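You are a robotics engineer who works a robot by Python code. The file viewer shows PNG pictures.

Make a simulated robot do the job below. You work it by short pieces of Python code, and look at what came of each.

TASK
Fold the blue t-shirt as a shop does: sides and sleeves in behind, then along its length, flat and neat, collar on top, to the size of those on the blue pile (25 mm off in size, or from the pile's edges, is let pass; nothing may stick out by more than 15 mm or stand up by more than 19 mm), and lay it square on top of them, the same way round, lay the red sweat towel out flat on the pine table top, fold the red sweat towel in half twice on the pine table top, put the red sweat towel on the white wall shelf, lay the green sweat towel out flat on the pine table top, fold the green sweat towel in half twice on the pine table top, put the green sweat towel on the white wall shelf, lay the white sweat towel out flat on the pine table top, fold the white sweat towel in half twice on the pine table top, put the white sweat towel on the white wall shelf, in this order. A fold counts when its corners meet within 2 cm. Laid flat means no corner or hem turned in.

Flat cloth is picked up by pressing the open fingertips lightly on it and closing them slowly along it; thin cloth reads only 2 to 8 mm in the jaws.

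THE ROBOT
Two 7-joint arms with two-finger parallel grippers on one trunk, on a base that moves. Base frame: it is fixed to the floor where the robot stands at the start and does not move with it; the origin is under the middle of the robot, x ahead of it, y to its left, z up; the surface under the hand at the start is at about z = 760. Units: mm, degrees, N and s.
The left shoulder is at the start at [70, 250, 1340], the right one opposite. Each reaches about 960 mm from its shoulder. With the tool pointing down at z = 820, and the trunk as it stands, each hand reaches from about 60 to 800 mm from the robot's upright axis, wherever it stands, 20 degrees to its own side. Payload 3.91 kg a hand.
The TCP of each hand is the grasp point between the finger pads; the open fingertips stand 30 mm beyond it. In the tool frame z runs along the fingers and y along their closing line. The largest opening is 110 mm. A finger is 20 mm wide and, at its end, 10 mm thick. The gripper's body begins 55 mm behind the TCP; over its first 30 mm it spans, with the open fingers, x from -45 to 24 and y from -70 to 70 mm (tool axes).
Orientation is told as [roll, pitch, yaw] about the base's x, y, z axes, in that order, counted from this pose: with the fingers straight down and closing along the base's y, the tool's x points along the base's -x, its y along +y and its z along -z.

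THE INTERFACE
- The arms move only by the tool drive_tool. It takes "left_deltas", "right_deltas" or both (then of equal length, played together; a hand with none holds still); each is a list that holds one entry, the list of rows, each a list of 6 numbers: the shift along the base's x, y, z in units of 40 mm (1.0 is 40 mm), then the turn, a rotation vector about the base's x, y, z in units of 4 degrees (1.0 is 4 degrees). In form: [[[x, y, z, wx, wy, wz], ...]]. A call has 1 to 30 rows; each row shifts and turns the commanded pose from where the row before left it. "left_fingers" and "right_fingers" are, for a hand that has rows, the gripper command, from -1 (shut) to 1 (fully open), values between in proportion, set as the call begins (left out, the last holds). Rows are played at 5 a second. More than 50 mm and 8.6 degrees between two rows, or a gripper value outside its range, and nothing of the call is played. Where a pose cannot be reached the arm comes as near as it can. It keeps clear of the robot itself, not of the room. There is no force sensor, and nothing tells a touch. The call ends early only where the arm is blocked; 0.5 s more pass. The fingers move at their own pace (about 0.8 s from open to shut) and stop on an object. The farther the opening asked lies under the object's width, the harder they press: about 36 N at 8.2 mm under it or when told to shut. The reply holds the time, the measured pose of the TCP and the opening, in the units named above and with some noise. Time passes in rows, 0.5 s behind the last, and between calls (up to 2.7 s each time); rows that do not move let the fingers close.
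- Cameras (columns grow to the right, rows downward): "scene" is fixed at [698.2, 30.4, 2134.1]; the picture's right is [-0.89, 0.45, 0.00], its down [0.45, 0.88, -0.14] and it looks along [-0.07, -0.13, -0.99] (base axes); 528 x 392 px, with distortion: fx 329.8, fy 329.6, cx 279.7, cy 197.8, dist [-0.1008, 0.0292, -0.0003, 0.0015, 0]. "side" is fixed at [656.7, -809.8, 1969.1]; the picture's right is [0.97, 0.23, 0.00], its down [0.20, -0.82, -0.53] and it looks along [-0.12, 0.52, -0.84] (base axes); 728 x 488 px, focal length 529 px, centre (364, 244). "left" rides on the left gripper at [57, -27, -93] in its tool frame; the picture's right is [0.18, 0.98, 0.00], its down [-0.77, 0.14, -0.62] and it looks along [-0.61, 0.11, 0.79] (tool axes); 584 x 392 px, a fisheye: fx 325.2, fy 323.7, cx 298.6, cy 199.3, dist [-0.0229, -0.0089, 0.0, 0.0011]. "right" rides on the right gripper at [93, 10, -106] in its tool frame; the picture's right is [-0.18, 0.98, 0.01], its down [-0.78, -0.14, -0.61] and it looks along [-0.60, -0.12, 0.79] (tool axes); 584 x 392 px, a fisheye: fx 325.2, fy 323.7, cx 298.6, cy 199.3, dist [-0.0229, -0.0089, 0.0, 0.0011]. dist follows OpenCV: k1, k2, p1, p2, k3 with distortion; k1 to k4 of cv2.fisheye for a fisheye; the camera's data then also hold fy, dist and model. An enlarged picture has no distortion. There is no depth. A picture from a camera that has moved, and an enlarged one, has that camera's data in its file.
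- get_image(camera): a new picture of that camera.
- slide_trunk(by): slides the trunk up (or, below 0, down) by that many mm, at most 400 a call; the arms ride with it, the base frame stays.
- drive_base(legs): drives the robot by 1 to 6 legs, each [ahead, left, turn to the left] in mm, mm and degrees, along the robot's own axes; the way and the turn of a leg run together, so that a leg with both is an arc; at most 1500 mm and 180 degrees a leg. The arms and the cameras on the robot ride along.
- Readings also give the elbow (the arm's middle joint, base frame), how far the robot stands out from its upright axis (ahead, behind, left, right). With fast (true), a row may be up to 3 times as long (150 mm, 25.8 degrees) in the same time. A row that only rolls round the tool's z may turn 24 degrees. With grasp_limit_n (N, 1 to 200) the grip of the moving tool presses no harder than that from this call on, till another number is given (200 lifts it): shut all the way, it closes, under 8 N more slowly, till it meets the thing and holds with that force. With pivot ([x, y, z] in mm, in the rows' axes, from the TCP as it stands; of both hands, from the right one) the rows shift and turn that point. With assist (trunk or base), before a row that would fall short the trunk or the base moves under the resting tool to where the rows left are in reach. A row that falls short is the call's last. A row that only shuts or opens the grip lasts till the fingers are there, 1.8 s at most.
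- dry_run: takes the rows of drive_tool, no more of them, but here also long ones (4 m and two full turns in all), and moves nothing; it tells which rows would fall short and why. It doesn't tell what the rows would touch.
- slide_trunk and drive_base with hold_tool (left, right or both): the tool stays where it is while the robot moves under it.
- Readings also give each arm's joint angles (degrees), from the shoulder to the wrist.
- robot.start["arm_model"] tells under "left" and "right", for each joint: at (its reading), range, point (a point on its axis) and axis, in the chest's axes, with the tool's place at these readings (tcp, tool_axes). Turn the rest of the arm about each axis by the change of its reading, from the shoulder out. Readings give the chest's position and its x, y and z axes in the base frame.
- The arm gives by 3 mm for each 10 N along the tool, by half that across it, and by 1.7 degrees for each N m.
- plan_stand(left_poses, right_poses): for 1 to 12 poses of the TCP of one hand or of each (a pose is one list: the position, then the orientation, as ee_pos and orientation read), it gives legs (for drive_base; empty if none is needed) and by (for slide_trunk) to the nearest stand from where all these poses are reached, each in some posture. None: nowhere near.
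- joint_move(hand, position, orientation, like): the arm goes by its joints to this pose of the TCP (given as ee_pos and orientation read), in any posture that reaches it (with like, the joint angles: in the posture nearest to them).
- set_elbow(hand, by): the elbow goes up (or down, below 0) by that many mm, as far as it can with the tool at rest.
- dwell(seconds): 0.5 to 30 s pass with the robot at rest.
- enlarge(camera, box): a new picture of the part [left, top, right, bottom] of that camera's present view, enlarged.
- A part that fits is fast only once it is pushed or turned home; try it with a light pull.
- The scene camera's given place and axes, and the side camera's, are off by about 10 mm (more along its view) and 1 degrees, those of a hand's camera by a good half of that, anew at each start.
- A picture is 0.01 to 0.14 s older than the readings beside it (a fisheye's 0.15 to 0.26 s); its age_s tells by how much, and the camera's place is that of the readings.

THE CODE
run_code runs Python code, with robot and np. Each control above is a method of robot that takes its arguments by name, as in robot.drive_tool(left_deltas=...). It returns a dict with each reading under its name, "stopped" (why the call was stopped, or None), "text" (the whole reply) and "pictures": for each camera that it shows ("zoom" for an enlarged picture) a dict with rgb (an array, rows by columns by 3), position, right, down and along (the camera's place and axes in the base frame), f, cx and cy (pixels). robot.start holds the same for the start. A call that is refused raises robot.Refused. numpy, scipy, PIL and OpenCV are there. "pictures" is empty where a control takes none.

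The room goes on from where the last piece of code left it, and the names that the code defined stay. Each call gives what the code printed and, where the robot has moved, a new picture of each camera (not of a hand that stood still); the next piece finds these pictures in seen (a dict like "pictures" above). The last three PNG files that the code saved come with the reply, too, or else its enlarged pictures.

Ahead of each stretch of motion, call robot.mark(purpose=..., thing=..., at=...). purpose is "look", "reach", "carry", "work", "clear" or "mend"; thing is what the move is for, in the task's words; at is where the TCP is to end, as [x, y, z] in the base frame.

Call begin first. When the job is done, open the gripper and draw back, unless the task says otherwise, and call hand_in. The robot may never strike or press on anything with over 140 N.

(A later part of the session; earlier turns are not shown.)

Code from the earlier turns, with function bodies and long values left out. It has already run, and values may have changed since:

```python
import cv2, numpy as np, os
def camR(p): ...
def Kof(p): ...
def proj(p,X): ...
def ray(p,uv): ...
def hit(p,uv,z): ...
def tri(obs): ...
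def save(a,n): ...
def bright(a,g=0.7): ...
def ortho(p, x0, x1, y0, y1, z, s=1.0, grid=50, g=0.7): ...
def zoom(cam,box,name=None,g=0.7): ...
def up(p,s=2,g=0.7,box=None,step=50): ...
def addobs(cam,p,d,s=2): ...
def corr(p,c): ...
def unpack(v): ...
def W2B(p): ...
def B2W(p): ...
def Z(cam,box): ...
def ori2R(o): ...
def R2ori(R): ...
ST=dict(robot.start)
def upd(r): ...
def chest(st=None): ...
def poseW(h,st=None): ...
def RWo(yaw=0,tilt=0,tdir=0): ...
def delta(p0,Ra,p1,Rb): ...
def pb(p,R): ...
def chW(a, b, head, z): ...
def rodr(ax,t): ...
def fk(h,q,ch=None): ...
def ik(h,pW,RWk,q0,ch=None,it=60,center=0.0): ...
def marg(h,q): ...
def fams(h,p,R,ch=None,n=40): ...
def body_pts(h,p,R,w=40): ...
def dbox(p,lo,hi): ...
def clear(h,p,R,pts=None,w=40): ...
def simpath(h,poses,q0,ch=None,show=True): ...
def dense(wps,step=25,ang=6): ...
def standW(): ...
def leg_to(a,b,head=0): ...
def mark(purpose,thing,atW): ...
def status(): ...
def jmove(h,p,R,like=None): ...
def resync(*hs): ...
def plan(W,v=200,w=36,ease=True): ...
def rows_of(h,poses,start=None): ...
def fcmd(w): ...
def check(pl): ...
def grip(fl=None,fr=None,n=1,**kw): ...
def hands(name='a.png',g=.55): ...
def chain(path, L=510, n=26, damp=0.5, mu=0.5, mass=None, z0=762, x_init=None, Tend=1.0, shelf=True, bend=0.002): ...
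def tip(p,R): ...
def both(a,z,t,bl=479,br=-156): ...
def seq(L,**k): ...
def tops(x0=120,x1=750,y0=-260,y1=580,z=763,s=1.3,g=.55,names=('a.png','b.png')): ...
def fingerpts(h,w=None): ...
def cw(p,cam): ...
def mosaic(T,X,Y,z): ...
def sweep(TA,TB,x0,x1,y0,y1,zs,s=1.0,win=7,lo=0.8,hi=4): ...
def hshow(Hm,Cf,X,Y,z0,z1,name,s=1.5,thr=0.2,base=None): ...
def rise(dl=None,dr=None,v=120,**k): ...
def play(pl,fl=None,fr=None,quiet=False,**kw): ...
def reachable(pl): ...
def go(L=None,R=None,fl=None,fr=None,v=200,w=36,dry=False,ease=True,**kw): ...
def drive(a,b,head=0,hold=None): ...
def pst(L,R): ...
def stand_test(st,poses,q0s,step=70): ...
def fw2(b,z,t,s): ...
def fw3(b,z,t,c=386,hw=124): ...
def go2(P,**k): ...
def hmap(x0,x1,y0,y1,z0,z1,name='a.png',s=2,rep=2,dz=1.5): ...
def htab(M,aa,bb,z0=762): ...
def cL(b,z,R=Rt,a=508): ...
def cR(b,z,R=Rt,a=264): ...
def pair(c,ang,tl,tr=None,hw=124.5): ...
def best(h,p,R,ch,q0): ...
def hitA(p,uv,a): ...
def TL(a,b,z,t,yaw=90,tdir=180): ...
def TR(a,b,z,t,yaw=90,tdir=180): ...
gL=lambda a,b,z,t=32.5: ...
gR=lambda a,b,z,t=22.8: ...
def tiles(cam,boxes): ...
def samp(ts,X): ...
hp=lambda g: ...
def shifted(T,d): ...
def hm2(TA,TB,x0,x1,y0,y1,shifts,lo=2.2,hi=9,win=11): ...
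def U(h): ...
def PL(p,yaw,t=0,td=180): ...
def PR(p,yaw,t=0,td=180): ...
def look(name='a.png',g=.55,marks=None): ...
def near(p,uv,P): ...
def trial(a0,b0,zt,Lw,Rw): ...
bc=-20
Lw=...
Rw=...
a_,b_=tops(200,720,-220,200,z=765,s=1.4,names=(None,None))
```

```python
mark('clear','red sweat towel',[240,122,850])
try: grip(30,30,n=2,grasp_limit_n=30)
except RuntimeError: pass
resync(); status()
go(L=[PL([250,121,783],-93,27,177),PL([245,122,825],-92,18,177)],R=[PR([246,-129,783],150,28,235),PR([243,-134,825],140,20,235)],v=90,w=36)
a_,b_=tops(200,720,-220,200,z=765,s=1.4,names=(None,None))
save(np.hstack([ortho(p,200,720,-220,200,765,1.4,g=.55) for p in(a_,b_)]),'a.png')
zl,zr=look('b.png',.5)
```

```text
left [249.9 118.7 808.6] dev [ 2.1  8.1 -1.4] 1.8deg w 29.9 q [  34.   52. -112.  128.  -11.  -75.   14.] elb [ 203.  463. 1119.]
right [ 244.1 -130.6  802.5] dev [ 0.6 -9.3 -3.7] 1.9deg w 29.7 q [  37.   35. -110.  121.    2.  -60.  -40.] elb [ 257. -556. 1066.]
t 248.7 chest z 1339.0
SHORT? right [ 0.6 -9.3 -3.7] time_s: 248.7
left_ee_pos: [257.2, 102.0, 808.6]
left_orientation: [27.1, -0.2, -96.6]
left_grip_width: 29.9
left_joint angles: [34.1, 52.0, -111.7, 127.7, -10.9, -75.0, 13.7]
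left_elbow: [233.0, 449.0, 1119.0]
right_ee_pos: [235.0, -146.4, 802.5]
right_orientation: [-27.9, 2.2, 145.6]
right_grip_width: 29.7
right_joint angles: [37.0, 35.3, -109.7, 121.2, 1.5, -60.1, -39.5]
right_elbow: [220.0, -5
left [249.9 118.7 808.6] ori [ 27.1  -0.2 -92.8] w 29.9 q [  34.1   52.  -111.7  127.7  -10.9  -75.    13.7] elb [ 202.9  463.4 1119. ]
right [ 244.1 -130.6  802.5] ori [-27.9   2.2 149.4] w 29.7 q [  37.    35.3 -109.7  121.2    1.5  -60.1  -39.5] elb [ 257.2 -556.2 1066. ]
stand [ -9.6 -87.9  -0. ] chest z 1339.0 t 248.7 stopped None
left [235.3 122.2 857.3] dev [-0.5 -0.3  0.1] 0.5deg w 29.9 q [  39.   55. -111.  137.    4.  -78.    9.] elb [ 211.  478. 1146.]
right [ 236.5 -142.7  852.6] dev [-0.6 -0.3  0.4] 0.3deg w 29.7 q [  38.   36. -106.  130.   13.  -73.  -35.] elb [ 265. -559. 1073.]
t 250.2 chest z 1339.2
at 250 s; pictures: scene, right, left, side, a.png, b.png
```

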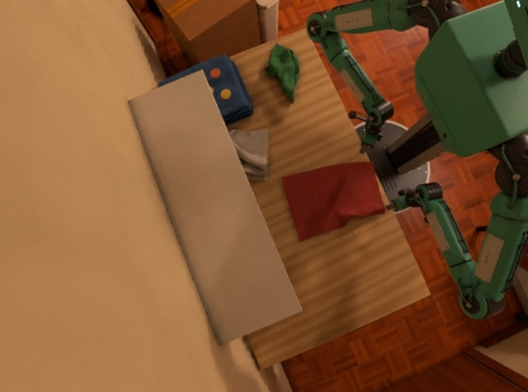

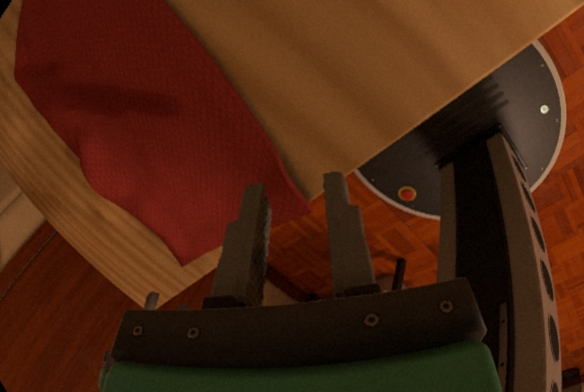

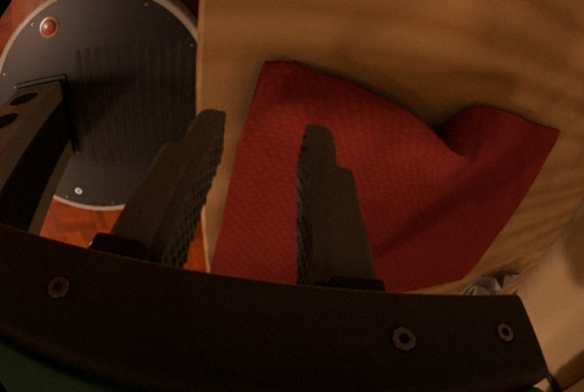

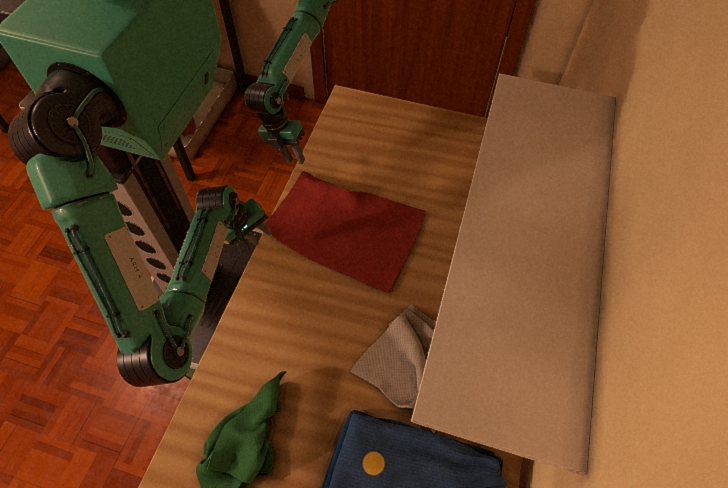

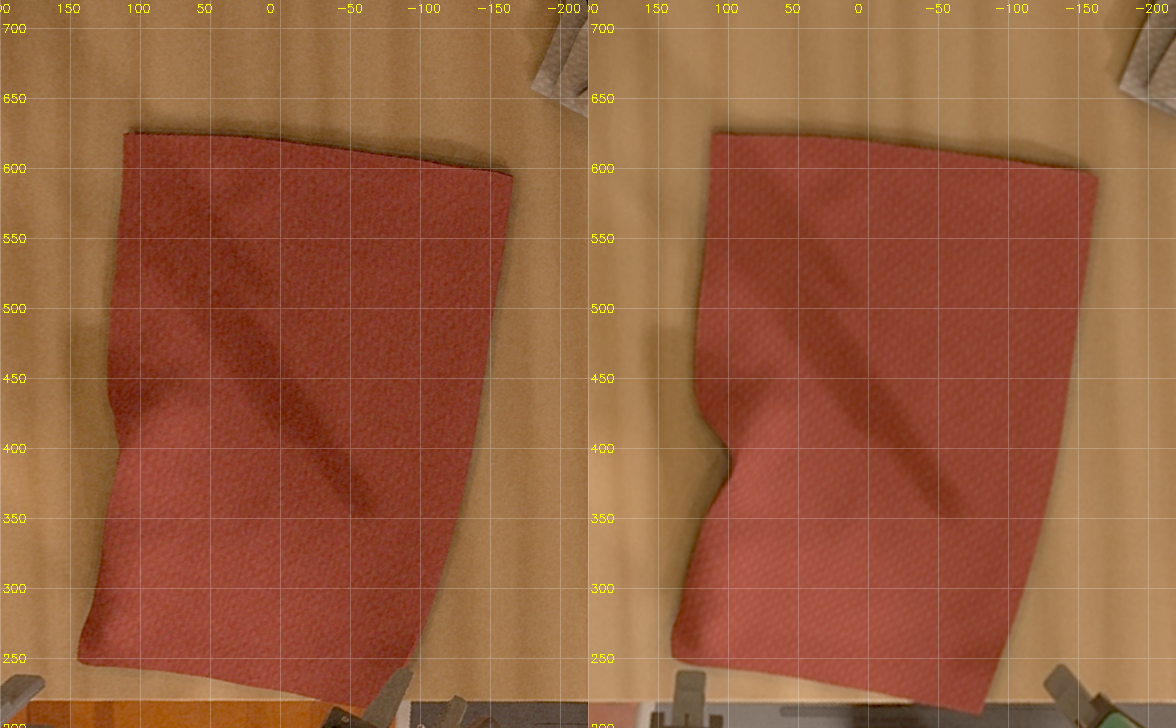

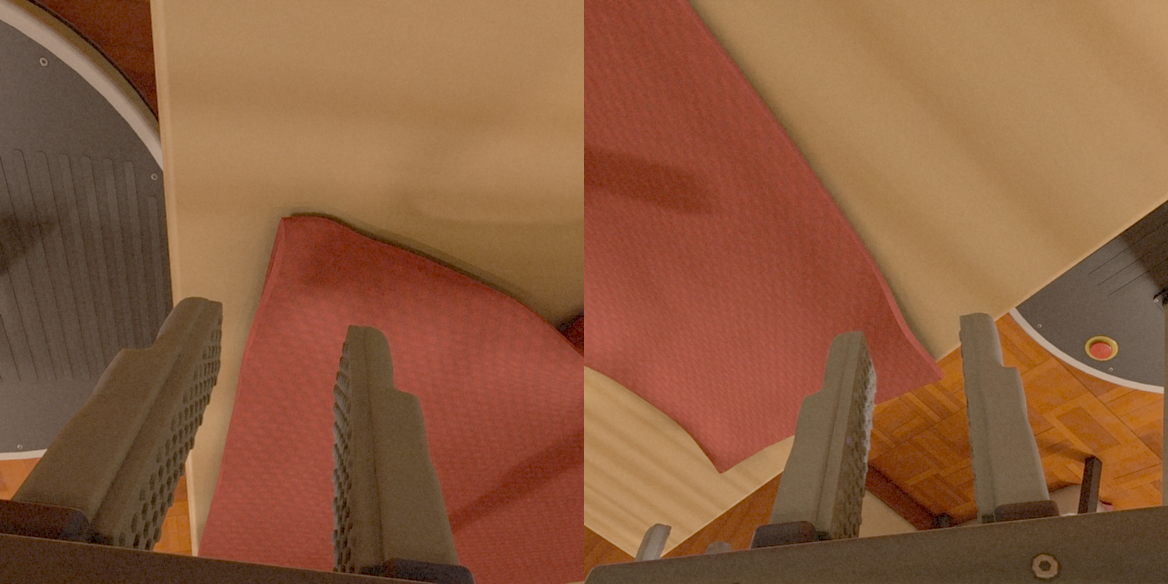

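```python
TS=tiles('side',200,650,-180,160,765,zm=6,rep=4); TC=tiles('scene',200,650,-180,160,765,zm=6,rep=4)
Y,X=np.meshgrid(np.arange(160,-180,-.5),np.arange(650,200,-.5))
ims=[]
for T in(TS,TC):
    g=np.log(mosaic(T,X,Y,765.).sum(-1)+10); g=cv2.GaussianBlur(g,(0,0),1.2)-cv2.GaussianBlur(g,(0,0),12)
    ims.append(np.clip(g*1500+128,0,255).astype(np.uint8))
save(np.hstack(ims),'a.png')
zl=Z('left',[230,40,560,200]); save(bright(zl['rgb'],.45),'b.png')
zr=Z('right',[0,0,330,280]); save(bright(zr['rgb'],.45),'c.png')
```

```text
at 250 s; pictures: a.png, b.png, c.png
```

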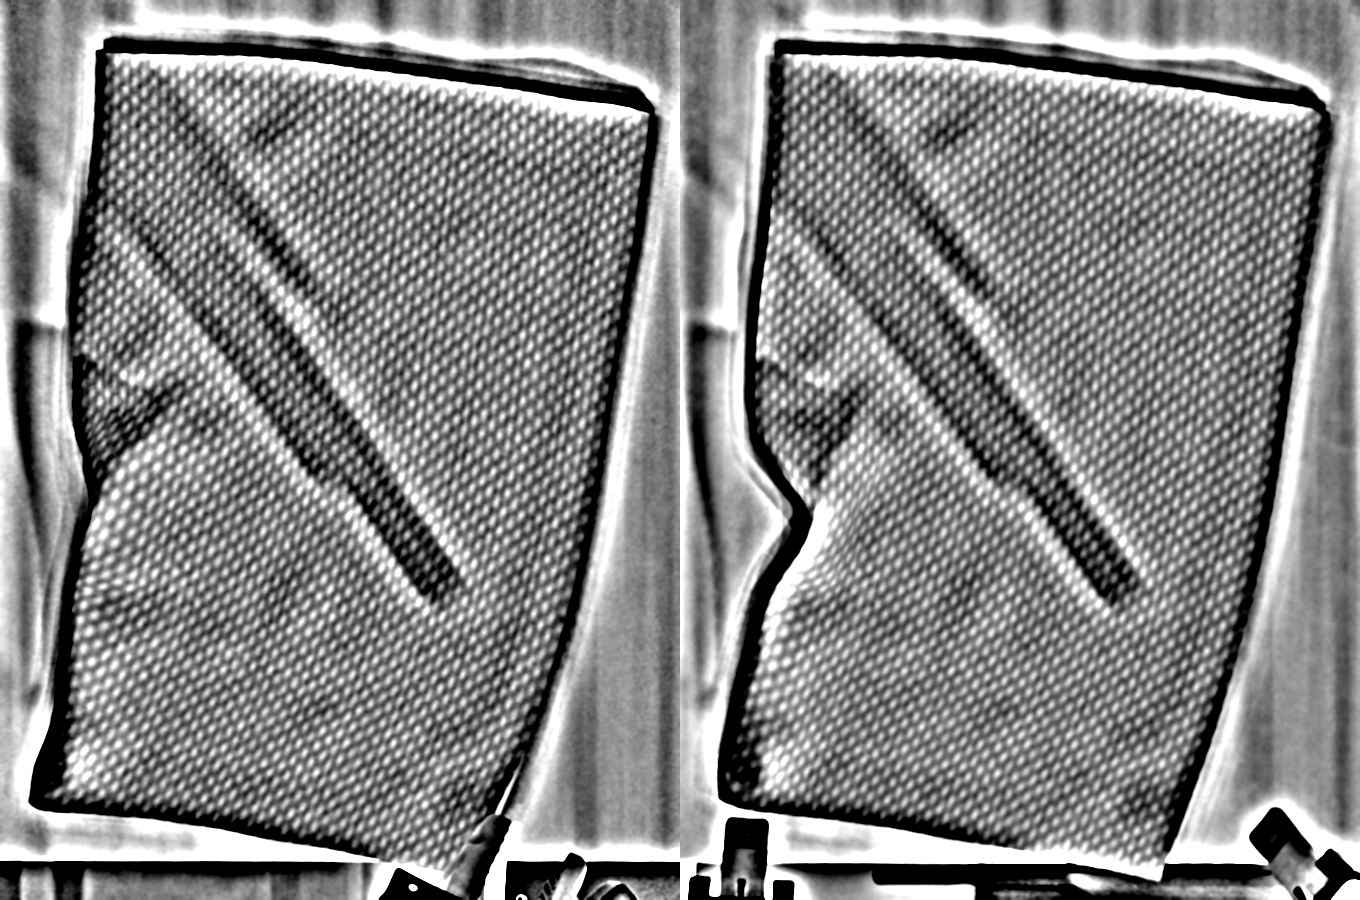

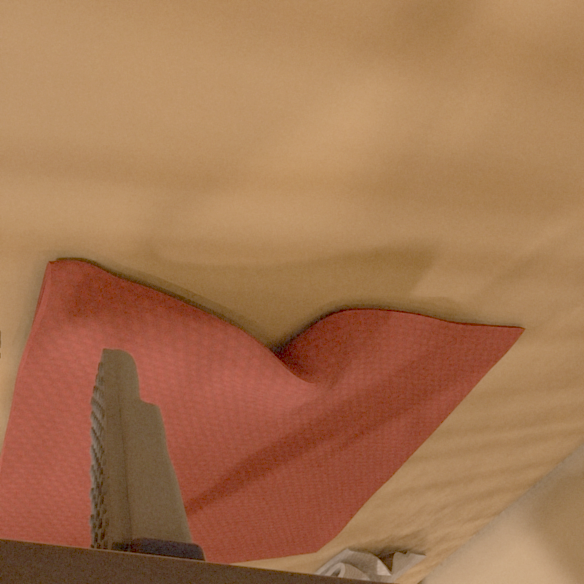

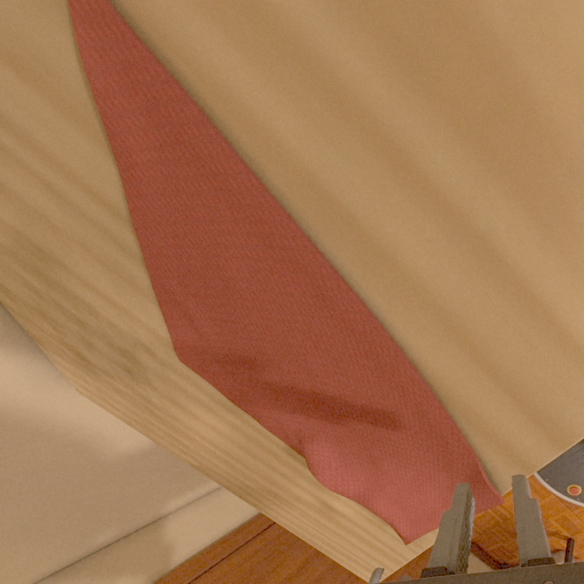

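```python
mark('mend','red sweat towel',[620,95,794])
Lw=[PL([420,110,850],-91,8,177),PL([600,96,825],-90,0,0),PL([619,95,797],-90,3,0)]
Rw=[PR([410,-142,850],112,8,235),PR([575,-147,825],86,0,0),PR([592,-149,797],83,3,-7)]
go(L=Lw,R=Rw,v=220,w=45,fl=36,fr=36)
zl,zr=look('b.png',.5)
save(np.hstack([ortho(zl,560,680,50,150,767,4,g=.55,grid=10),ortho(zr,540,660,-200,-100,762.5,4,g=.55,grid=10)]),'a.png')
```

```text
left [620.2  94.6 830.2] dev [-0.4 -0.4 -0.5] 0.3deg w 35.9 q [ 62.  28. -93.  71.  73. -70. -44.] elb [ 383.  331. 1171.]
right [ 593.7 -149.9  826.2] dev [ 0.1 -0.7  0.2] 0.2deg w 35.7 q [ 53.  16. -79.  70.  59. -79. -30.] elb [ 373. -431. 1107.]
t 252.9 chest z 1339.0
at 253 s; pictures: scene, right, left, side, b.png, a.png
```

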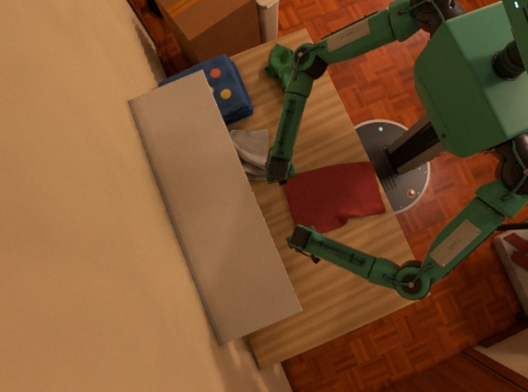

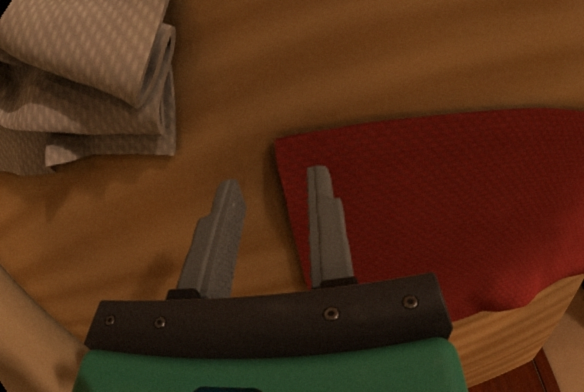

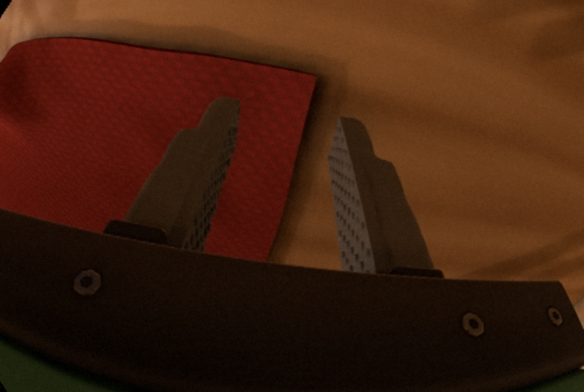

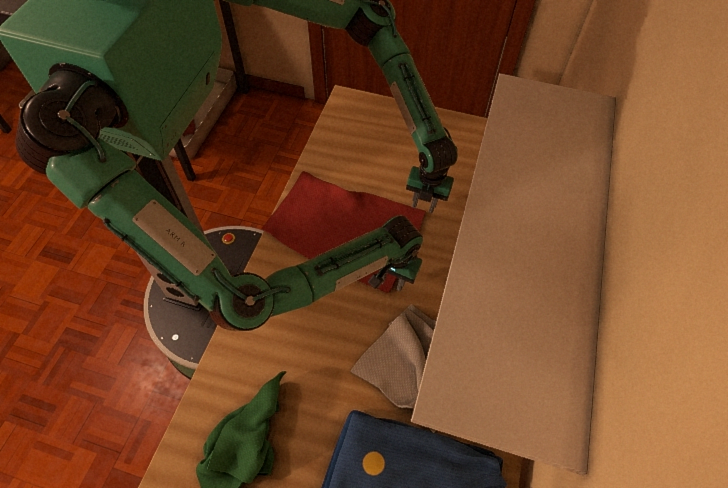

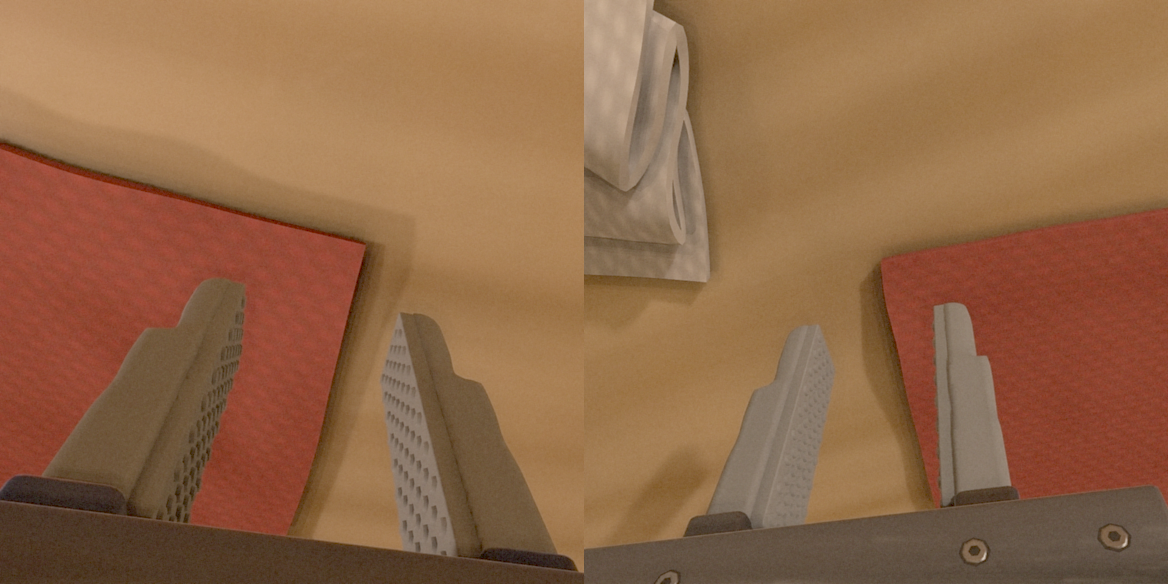

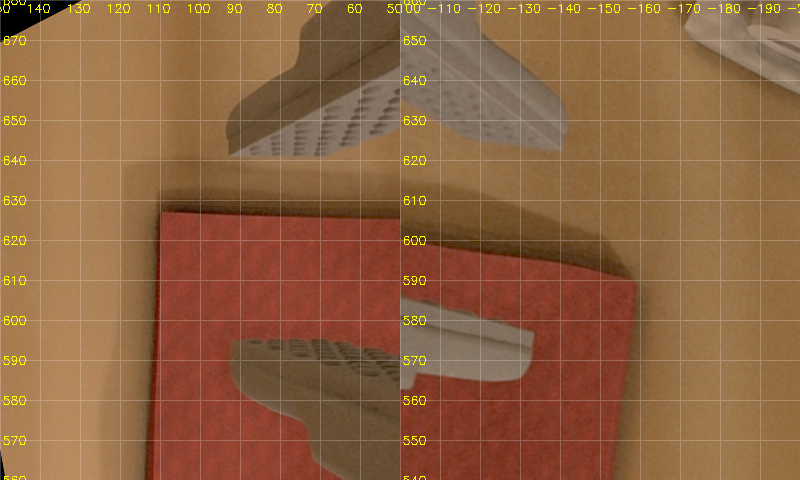

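```python
go(L=[PL([621,94,772],-90,3,0),PL([621,94,760],-90,3,0)],R=[PR([588,-143,772],82,3,-8),PR([588,-143,760],82,3,-8)],v=55,w=30)
zl0,zr0=look('a.png',.5)
grip(0,0,n=4,grasp_limit_n=30)
zl,zr=look('b.png',.5)
```

```text
left [622.7  93.8 796.2] dev [ 0.1 -0.2  2.5] 0.2deg w 35.8 q [ 60.  26. -93.  65.  73. -67. -46.] elb [ 381.  314. 1152.]
right [ 589.8 -143.5  790.8] dev [ 0.3 -0.3  1.8] 0.2deg w 35.5 q [ 51.  13. -79.  64.  57. -76. -31.] elb [ 367. -415. 1093.]
t 254.2 chest z 1339.4
left [621.6  92.2 799.6] dev [-1.  -1.8  5.9] 0.4deg w 3.7 q [ 60.  26. -92.  65.  73. -67. -46.] elb [ 381.  314. 1153.]
right [ 589.8 -142.6  794.5] dev [0.2 0.6 5.5] 0.4deg w 4.8 q [ 51.  13. -79.  65.  57. -76. -31.] elb [ 367. -415. 1093.]
t 256.2 chest z 1339.2
at 256 s; pictures: scene, right, left, side, a.png, b.png
```

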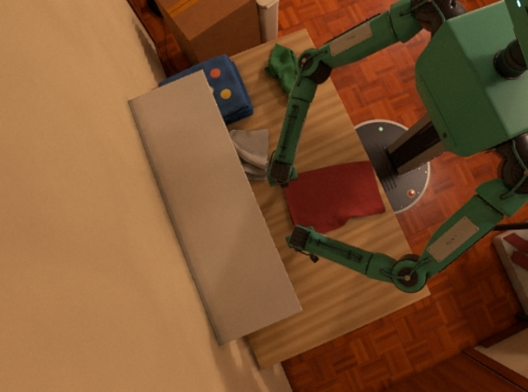

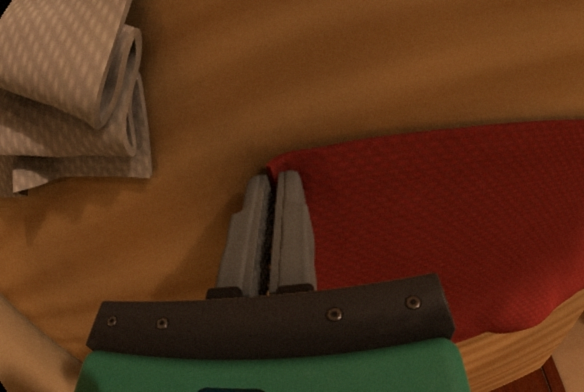

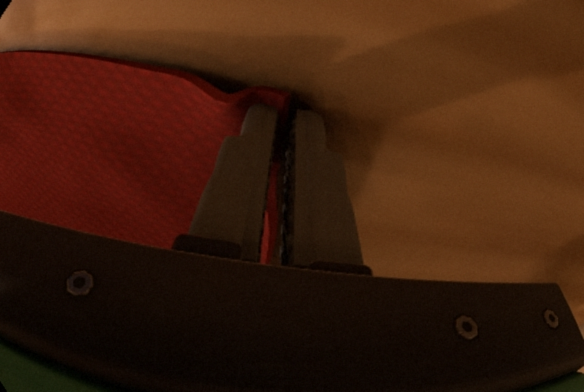

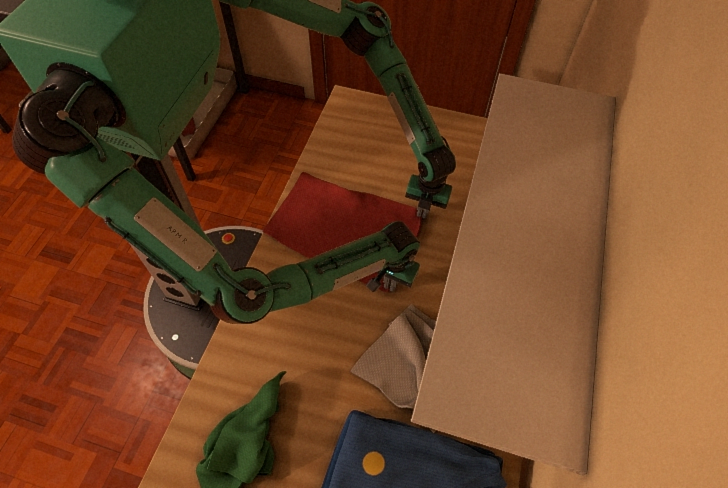

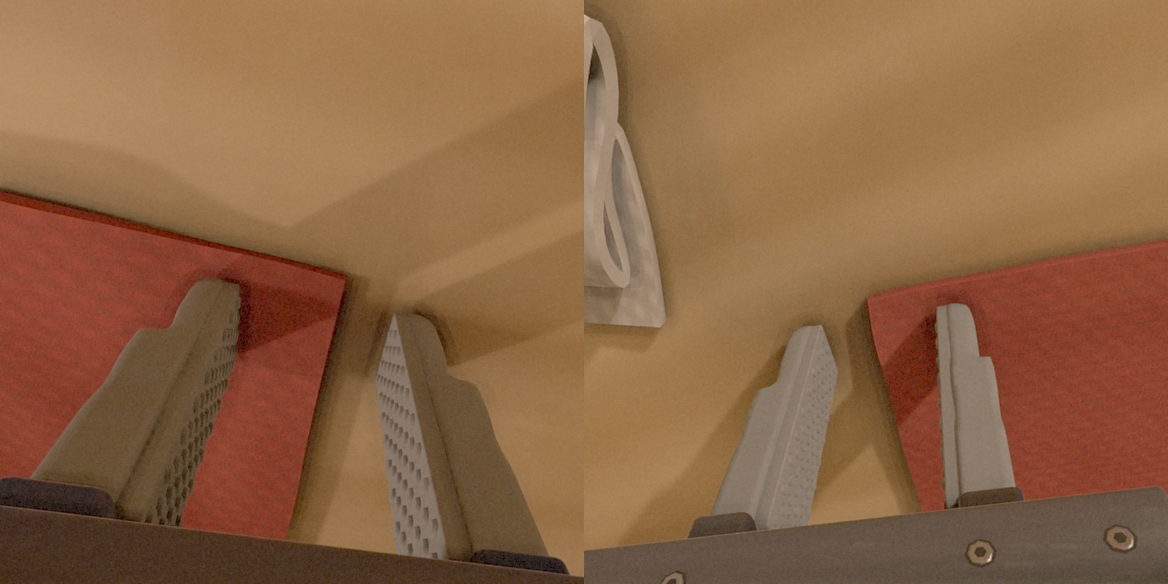

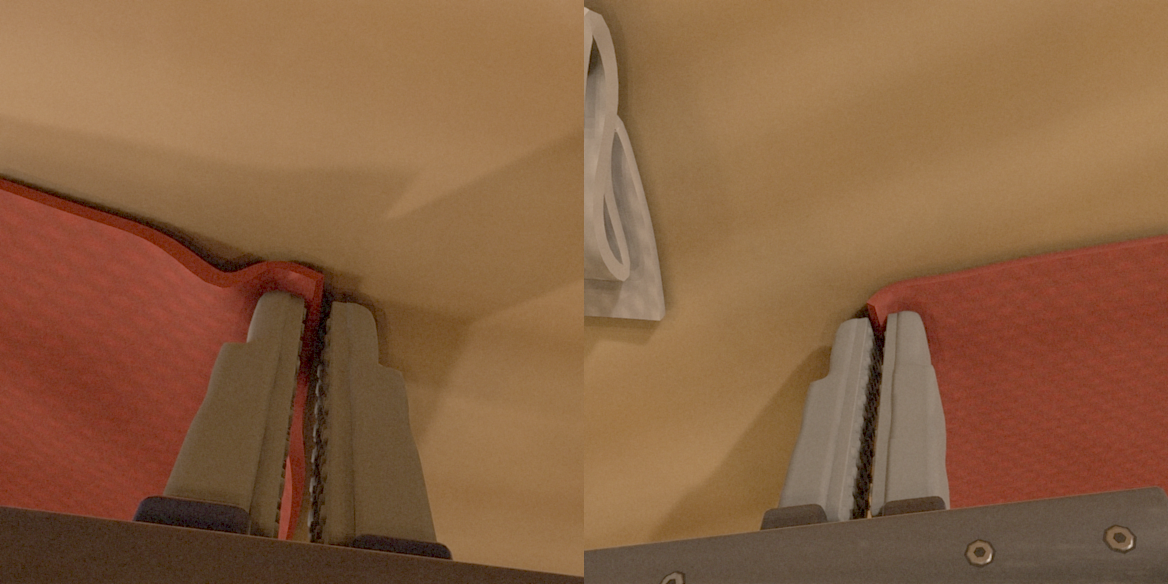

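```python
mark('mend','red sweat towel',[612,97,1215])
go(L=[PL([612,94,800],-90,2,0),PL([590,96,960],-90,8),PL([615,97,1185],-90,18)],R=[PR([581,-143,800],83,2,-8),PR([575,-141,960],87,8),PR([615,-140,1185],90,18)],v=210,w=30)
zd=Z('side',[330,60,530,290]); save(bright(zd['rgb'],.55),'a.png')
zl=Z('left',[130,0,430,260]); zr=Z('right',[130,0,430,300]); save(np.hstack([bright(zl['rgb'],.5),bright(zr['rgb'],.5)]),'b.png')
```

```text
left [ 605.1   96.9 1216.5] dev [-0.6 -0.1 -0.7] 0.4deg w 2.5 q [ 90.  43. -81. 108.  77. -91. -27.] elb [ 368.  418. 1342.]
right [ 605.8 -140.5 1213.1] dev [ 0.  -0.5  0.6] 0.3deg w 2.5 q [  83.   23.  -72.  100.   68. -101.  -19.] elb [ 433. -481. 1296.]
t 259.7 chest z 1336.9
at 261 s; pictures: scene, right, left, side, a.png, b.png
```

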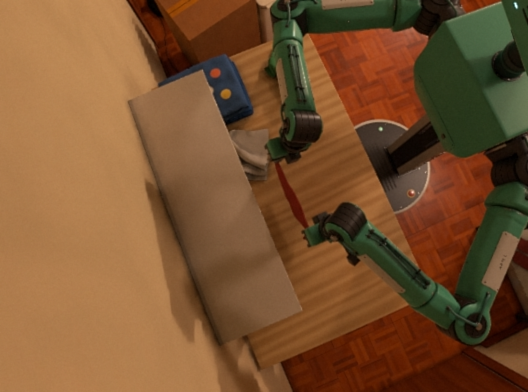

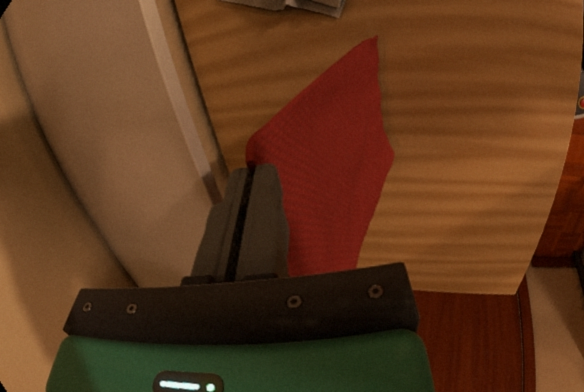

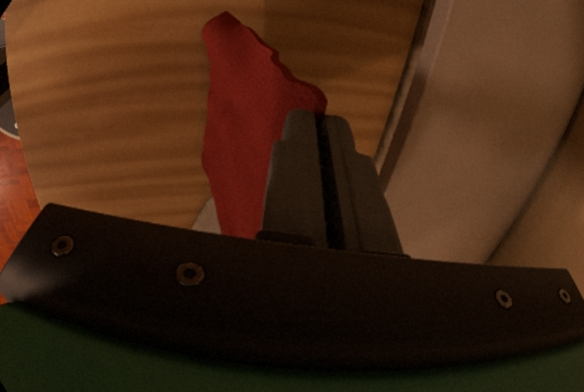

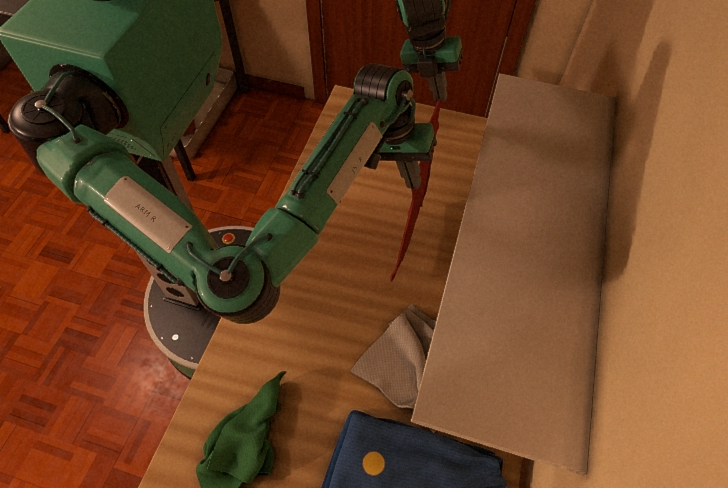

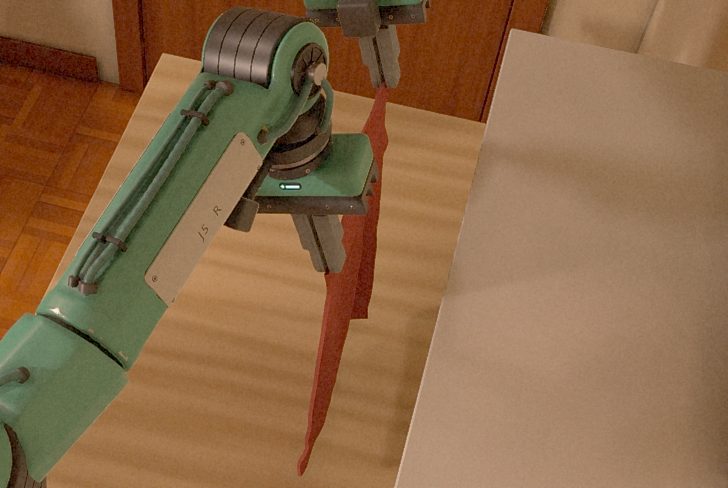

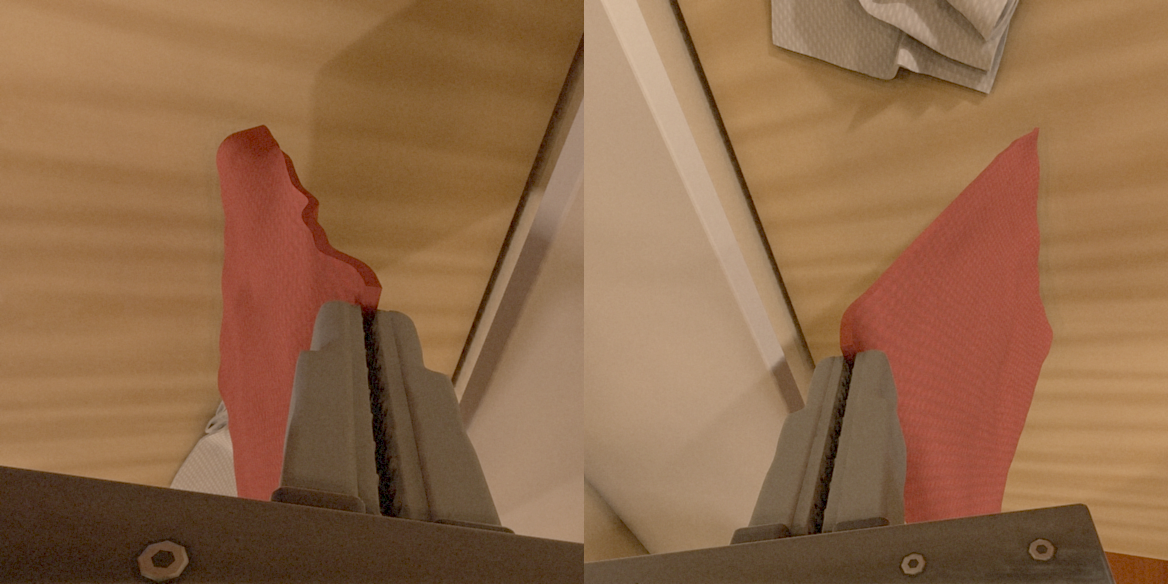

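```python
mark('work','red sweat towel',[245,98,803])
path=[(660,1172,18),(660,1140,18),(600,1092,18),(450,965,18),(335,850,20),(280,792,24),(258,774,25)]
go(L=[PL([a,98,z],-90,t) for a,z,t in path],R=[PR([a,-141,z],90,t) for a,z,t in path],v=180,w=36)
def top2(x0=200,x1=720,y0=-220,y1=200,z=765,s=1.4,name='a.png',g=.55):
    a_,b_=tops(x0,x1,y0,y1,z=z,s=s,names=(None,None))
    save(np.hstack([ortho(p,x0,x1,y0,y1,z,s,g=g) for p in(a_,b_)]),name); return a_,b_
a_,b_=top2()
zl,zr=look('b.png',.5)
```

```text
left [245.   97.9 805. ] dev [-0.3 -0.1  0.1] 0.4deg w 2.5 q [  37.   47. -114.  127.   -6.  -80.   18.] elb [ 227.  439. 1105.]
right [ 245.6 -141.9  801. ] dev [ 0.3 -0.9  0.8] 0.2deg w 2.5 q [  37.   24. -113.  119.    2.  -92.   20.] elb [ 276. -490. 1037.]
t 265.8 chest z 1339.1
at 266 s; pictures: scene, right, left, side, a.png, b.png
```

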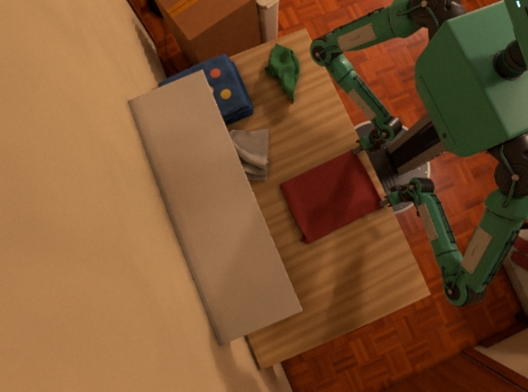

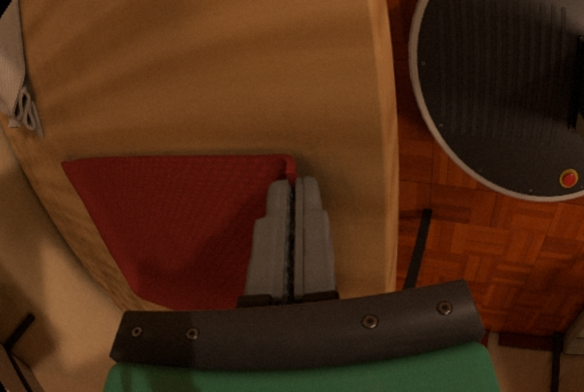

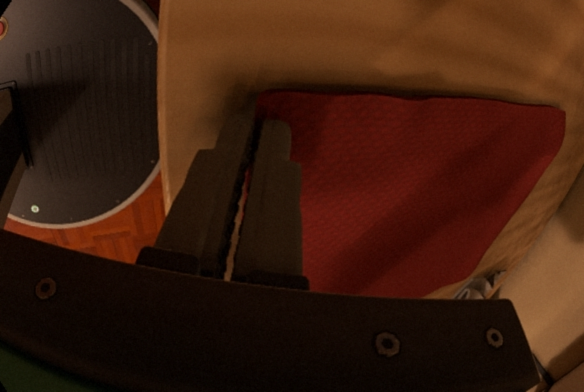

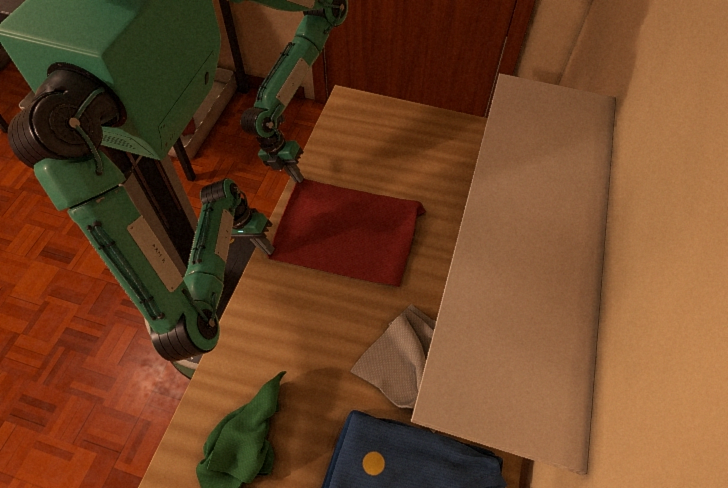

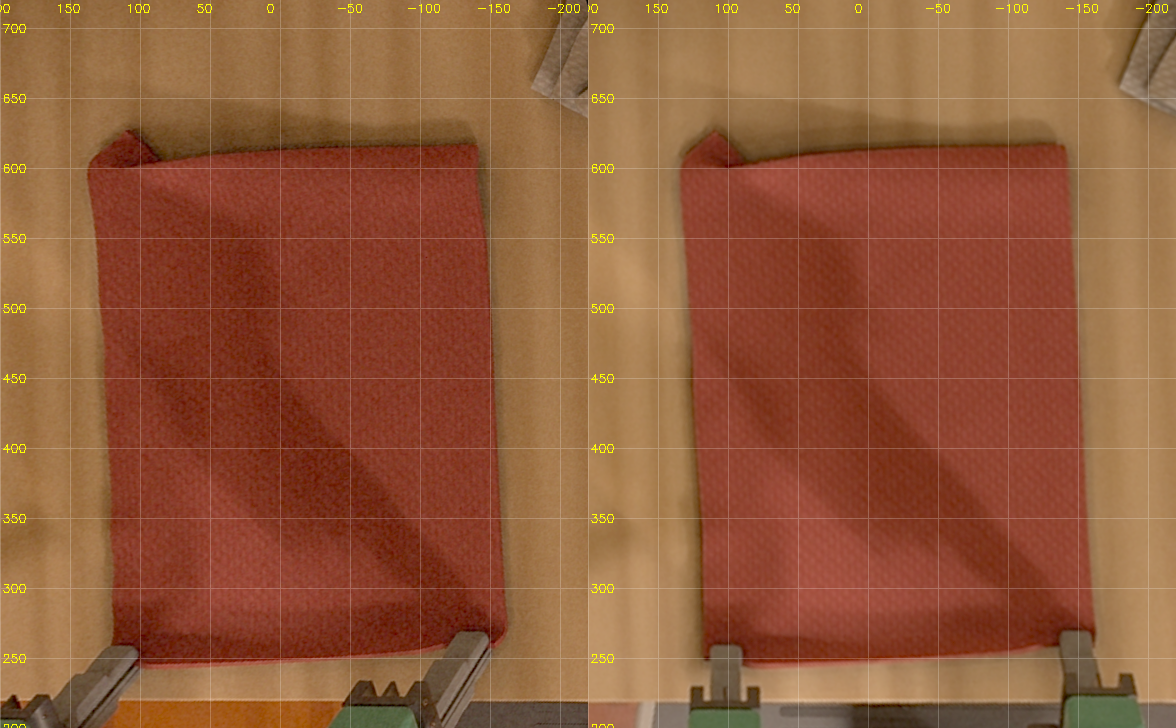

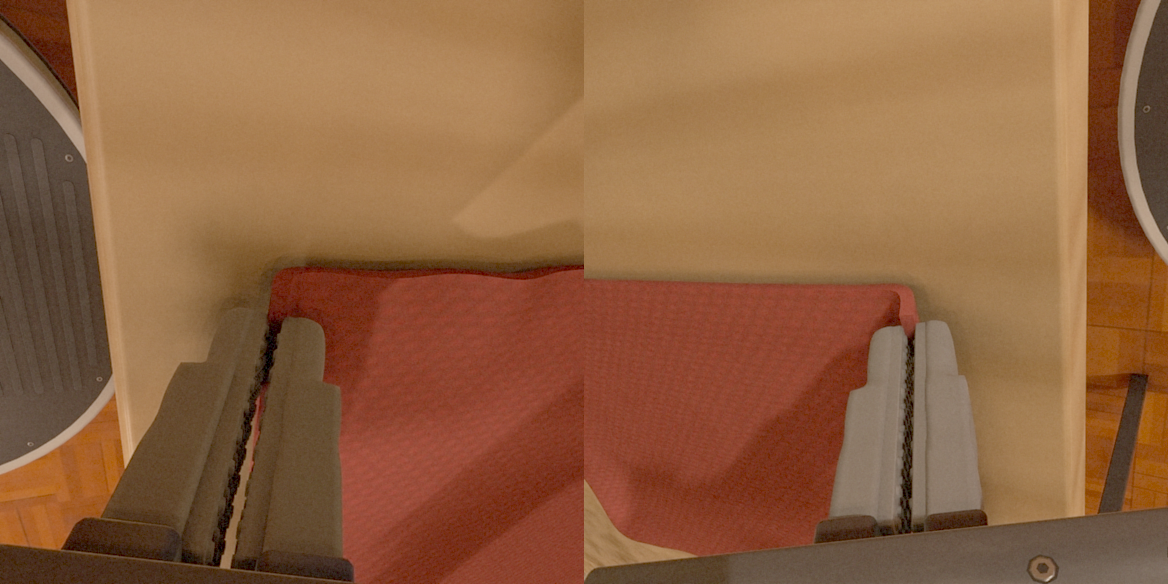

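```python
zd=Z('side',[375,185,455,300]); zc=Z('scene',[262,172,342,250])
save(np.hstack([bright(zd['rgb'],.5),bright(cv2.resize(zc['rgb'],(657,488)),.5)]),'a.png')
zl=Z('left',[460,60,584,300]); zr=Z('right',[40,130,160,320]); save(np.hstack([bright(zl['rgb'],.45),bright(zr['rgb'],.45)]),'b.png')
M=hmap(540,660,-170,160,757,800,name='c.png',s=2.5)
htab(M,range(630,550,-6),range(130,-150,-20),z0=762)
```

```text
b:  130  110   90   70   50   30   10  -10  -30  -50  -70  -90 -110 -130
 630:    0    0    0   -5   -3   -3   -3   -5   -5   -5   -2    0   -2   -3
 624:    0    2    0   -5   -3   -3   -3   -5   -5   -5   -2    2   -3   -3
 618:    0    2    0    1   -2   -2   -2   -3   -5   -5    7    7   -5   -3
 612:    0    4    1   19   13   13   11   10   -5   -5    7    7   -5   -3
 606:   31    5   22   17   13   11   11   10   -5   -5    8   -5   -5   -3
 600:   31   14   17   13   11   11   11   10   10   -5   -5   -5   22   10
 594:   29   13   14   11   11   10   -3   10   -5   -5   -5   -5   -3   10
 588:   29   11   13   10   10    8   -5   -5    8   -5   -5   -5    8   10
 582:   29    .    5    7    8    7    7    7    7   -5    7    7   -5   -3
 576:   29    .    4    5    5    5    5    5    5    5   19   31    5    7
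 570:   31   17   29    4    4    4    4    4    4    4   17   17    5    7
 564:    2    2    2    2    2    2    2   29   29   16    4   16    4    5
 558:    2    2   28    2    2    2    2    2    2    2    2    2    2    4
 552:    2    2    1   14    1    2    2    2    2    2    2    2    2    4
at 266 s; pictures: a.png, b.png, c.png
```

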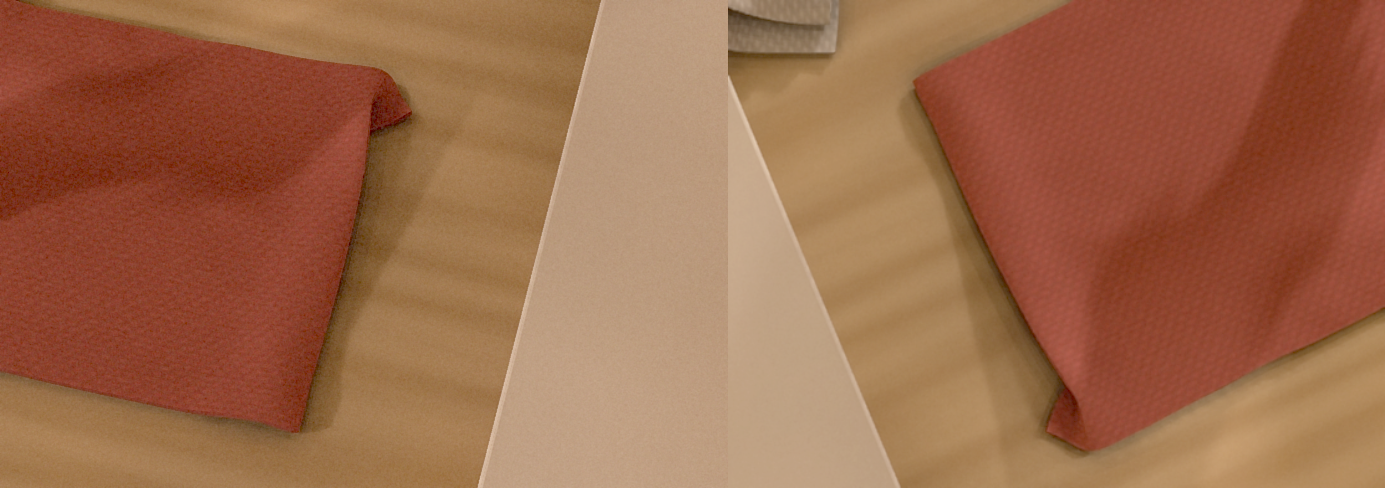

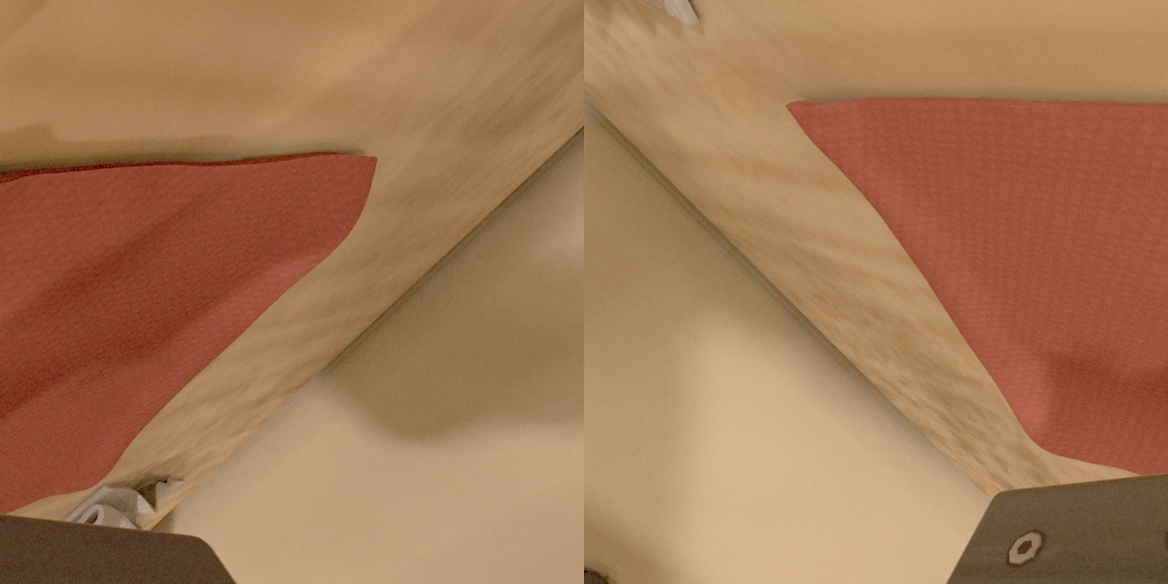

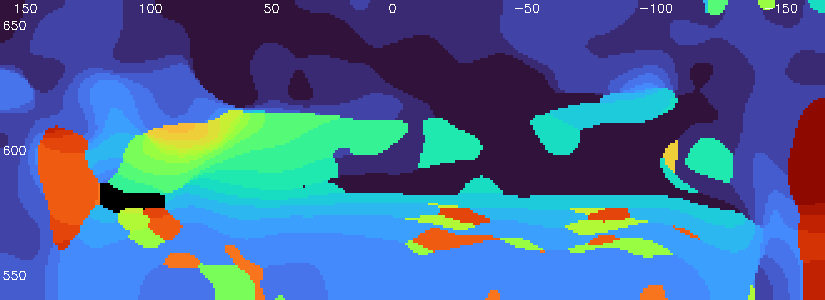

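```python
qL=ST['left_joint angles'];qR=ST['right_joint angles']
def both(path,bl,br,yl=-90,yr=90): return [PL([a,bl,z],yl,t) for a,z,t in path],[PR([a,br,z],yr,t) for a,z,t in path]
up_=[(285,900,10),(360,1180,-3)]
rest=[(352,1095,-6),(410,1030,-4),(530,890,0),(620,815,0)]
Lw,Rw=both(up_+rest,98,-141)
pl=go(L=Lw,R=Rw,v=220,w=36,dry=True)
```

```text
left err 40 margin 1 clear shelf/wall/table [ 61.4 302.   67.1] q end [ 62.2  29.9 -90.8  74.4  69.8 -70.  -41.5] elbow [ 377.2  343.9 1172. ]
right err 0 margin 8 clear shelf/wall/table [ 63.8 302.   62.5] q end [ 62.8  14.2 -92.6  65.9  68.9 -71.2 -34.4] elbow [ 407.9 -417.5 1160.1]
rows 26 dry: left hand would fall short: row 6, 7, 8, 9, 10, 11 (row 6: joint 4 at its end (1 is at the shoulder); short by 42.0 mm and 1.0 degrees; another posture of the arm reaches the last pose; with assist the robot looks for a place from which the rows are in reach)
at 266 s; pictures: scene, side
```

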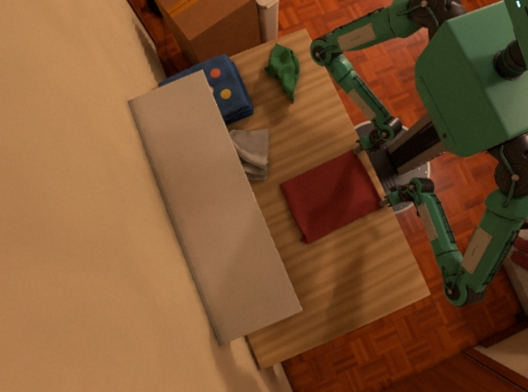

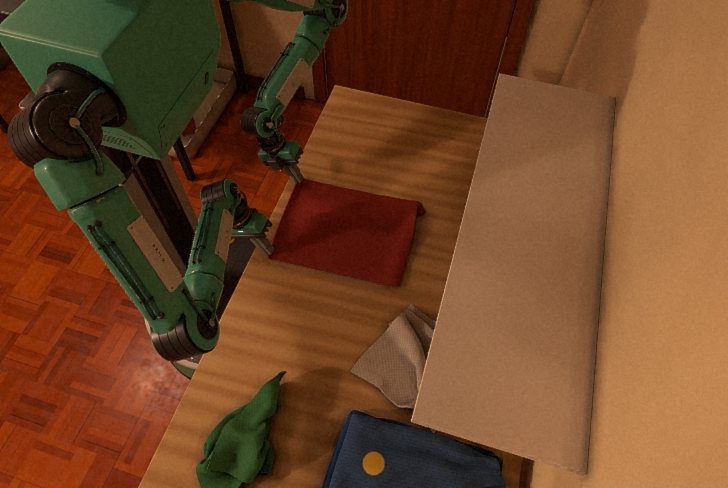

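```python
mark('mend','red sweat towel',[197,98,1215])
up_=[(345,890,2),(385,1030,-4),(400,1182,-4)]
Lw,Rw=both(up_,98,-141)
go(L=Lw,R=Rw,v=230,w=40)
r=drive(-215,-88,0)
zd=Z('side',[150,20,400,290]); zc=Z('scene',[330,120,470,230])
save(np.hstack([bright(zd['rgb'],.5),bright(cv2.resize(zc['rgb'],(657,488)),.5)]),'a.png')
zl=Z('left',[130,0,430,260]); zr=Z('right',[130,0,430,300]); save(np.hstack([bright(zl['rgb'],.5),bright(zr['rgb'],.5)]),'b.png')
```

```text
left [ 401.4   98.3 1215.9] dev [-0.7  0.3  0.3] 0.5deg w 2.5 q [ 92.  50. -79. 131. 102. -99.  -9.] elb [ 333.  455. 1350.]
right [ 402.6 -141.3 1211.3] dev [ 0.5 -0.3  0.4] 0.4deg w 2.5 q [ 90.  27. -79. 122. 100. -99.   6.] elb [ 424. -507. 1342.]
t 268.6 chest z 1337.7
left [ 195.7   99.2 1216.3] ori [ -3.8   0.1 -90.4] w 2.5 q [ 91.7  50.5 -79.3 130.6 102.4 -99.1  -8.8] elb [ 128.3  456.4 1349.9]
right [ 196.6 -140.6 1211.8] ori [ 3.9 -0.1 90. ] w 2.5 q [ 89.9  27.3 -79.1 122.3  99.5 -98.8   5.9] elb [ 220.  -506.5 1341.1]
stand [-214.2  -87.9   -0. ] chest z 1338.0 t 270.8 stopped None
at 272 s; pictures: scene, right, left, side, a.png, b.png
```

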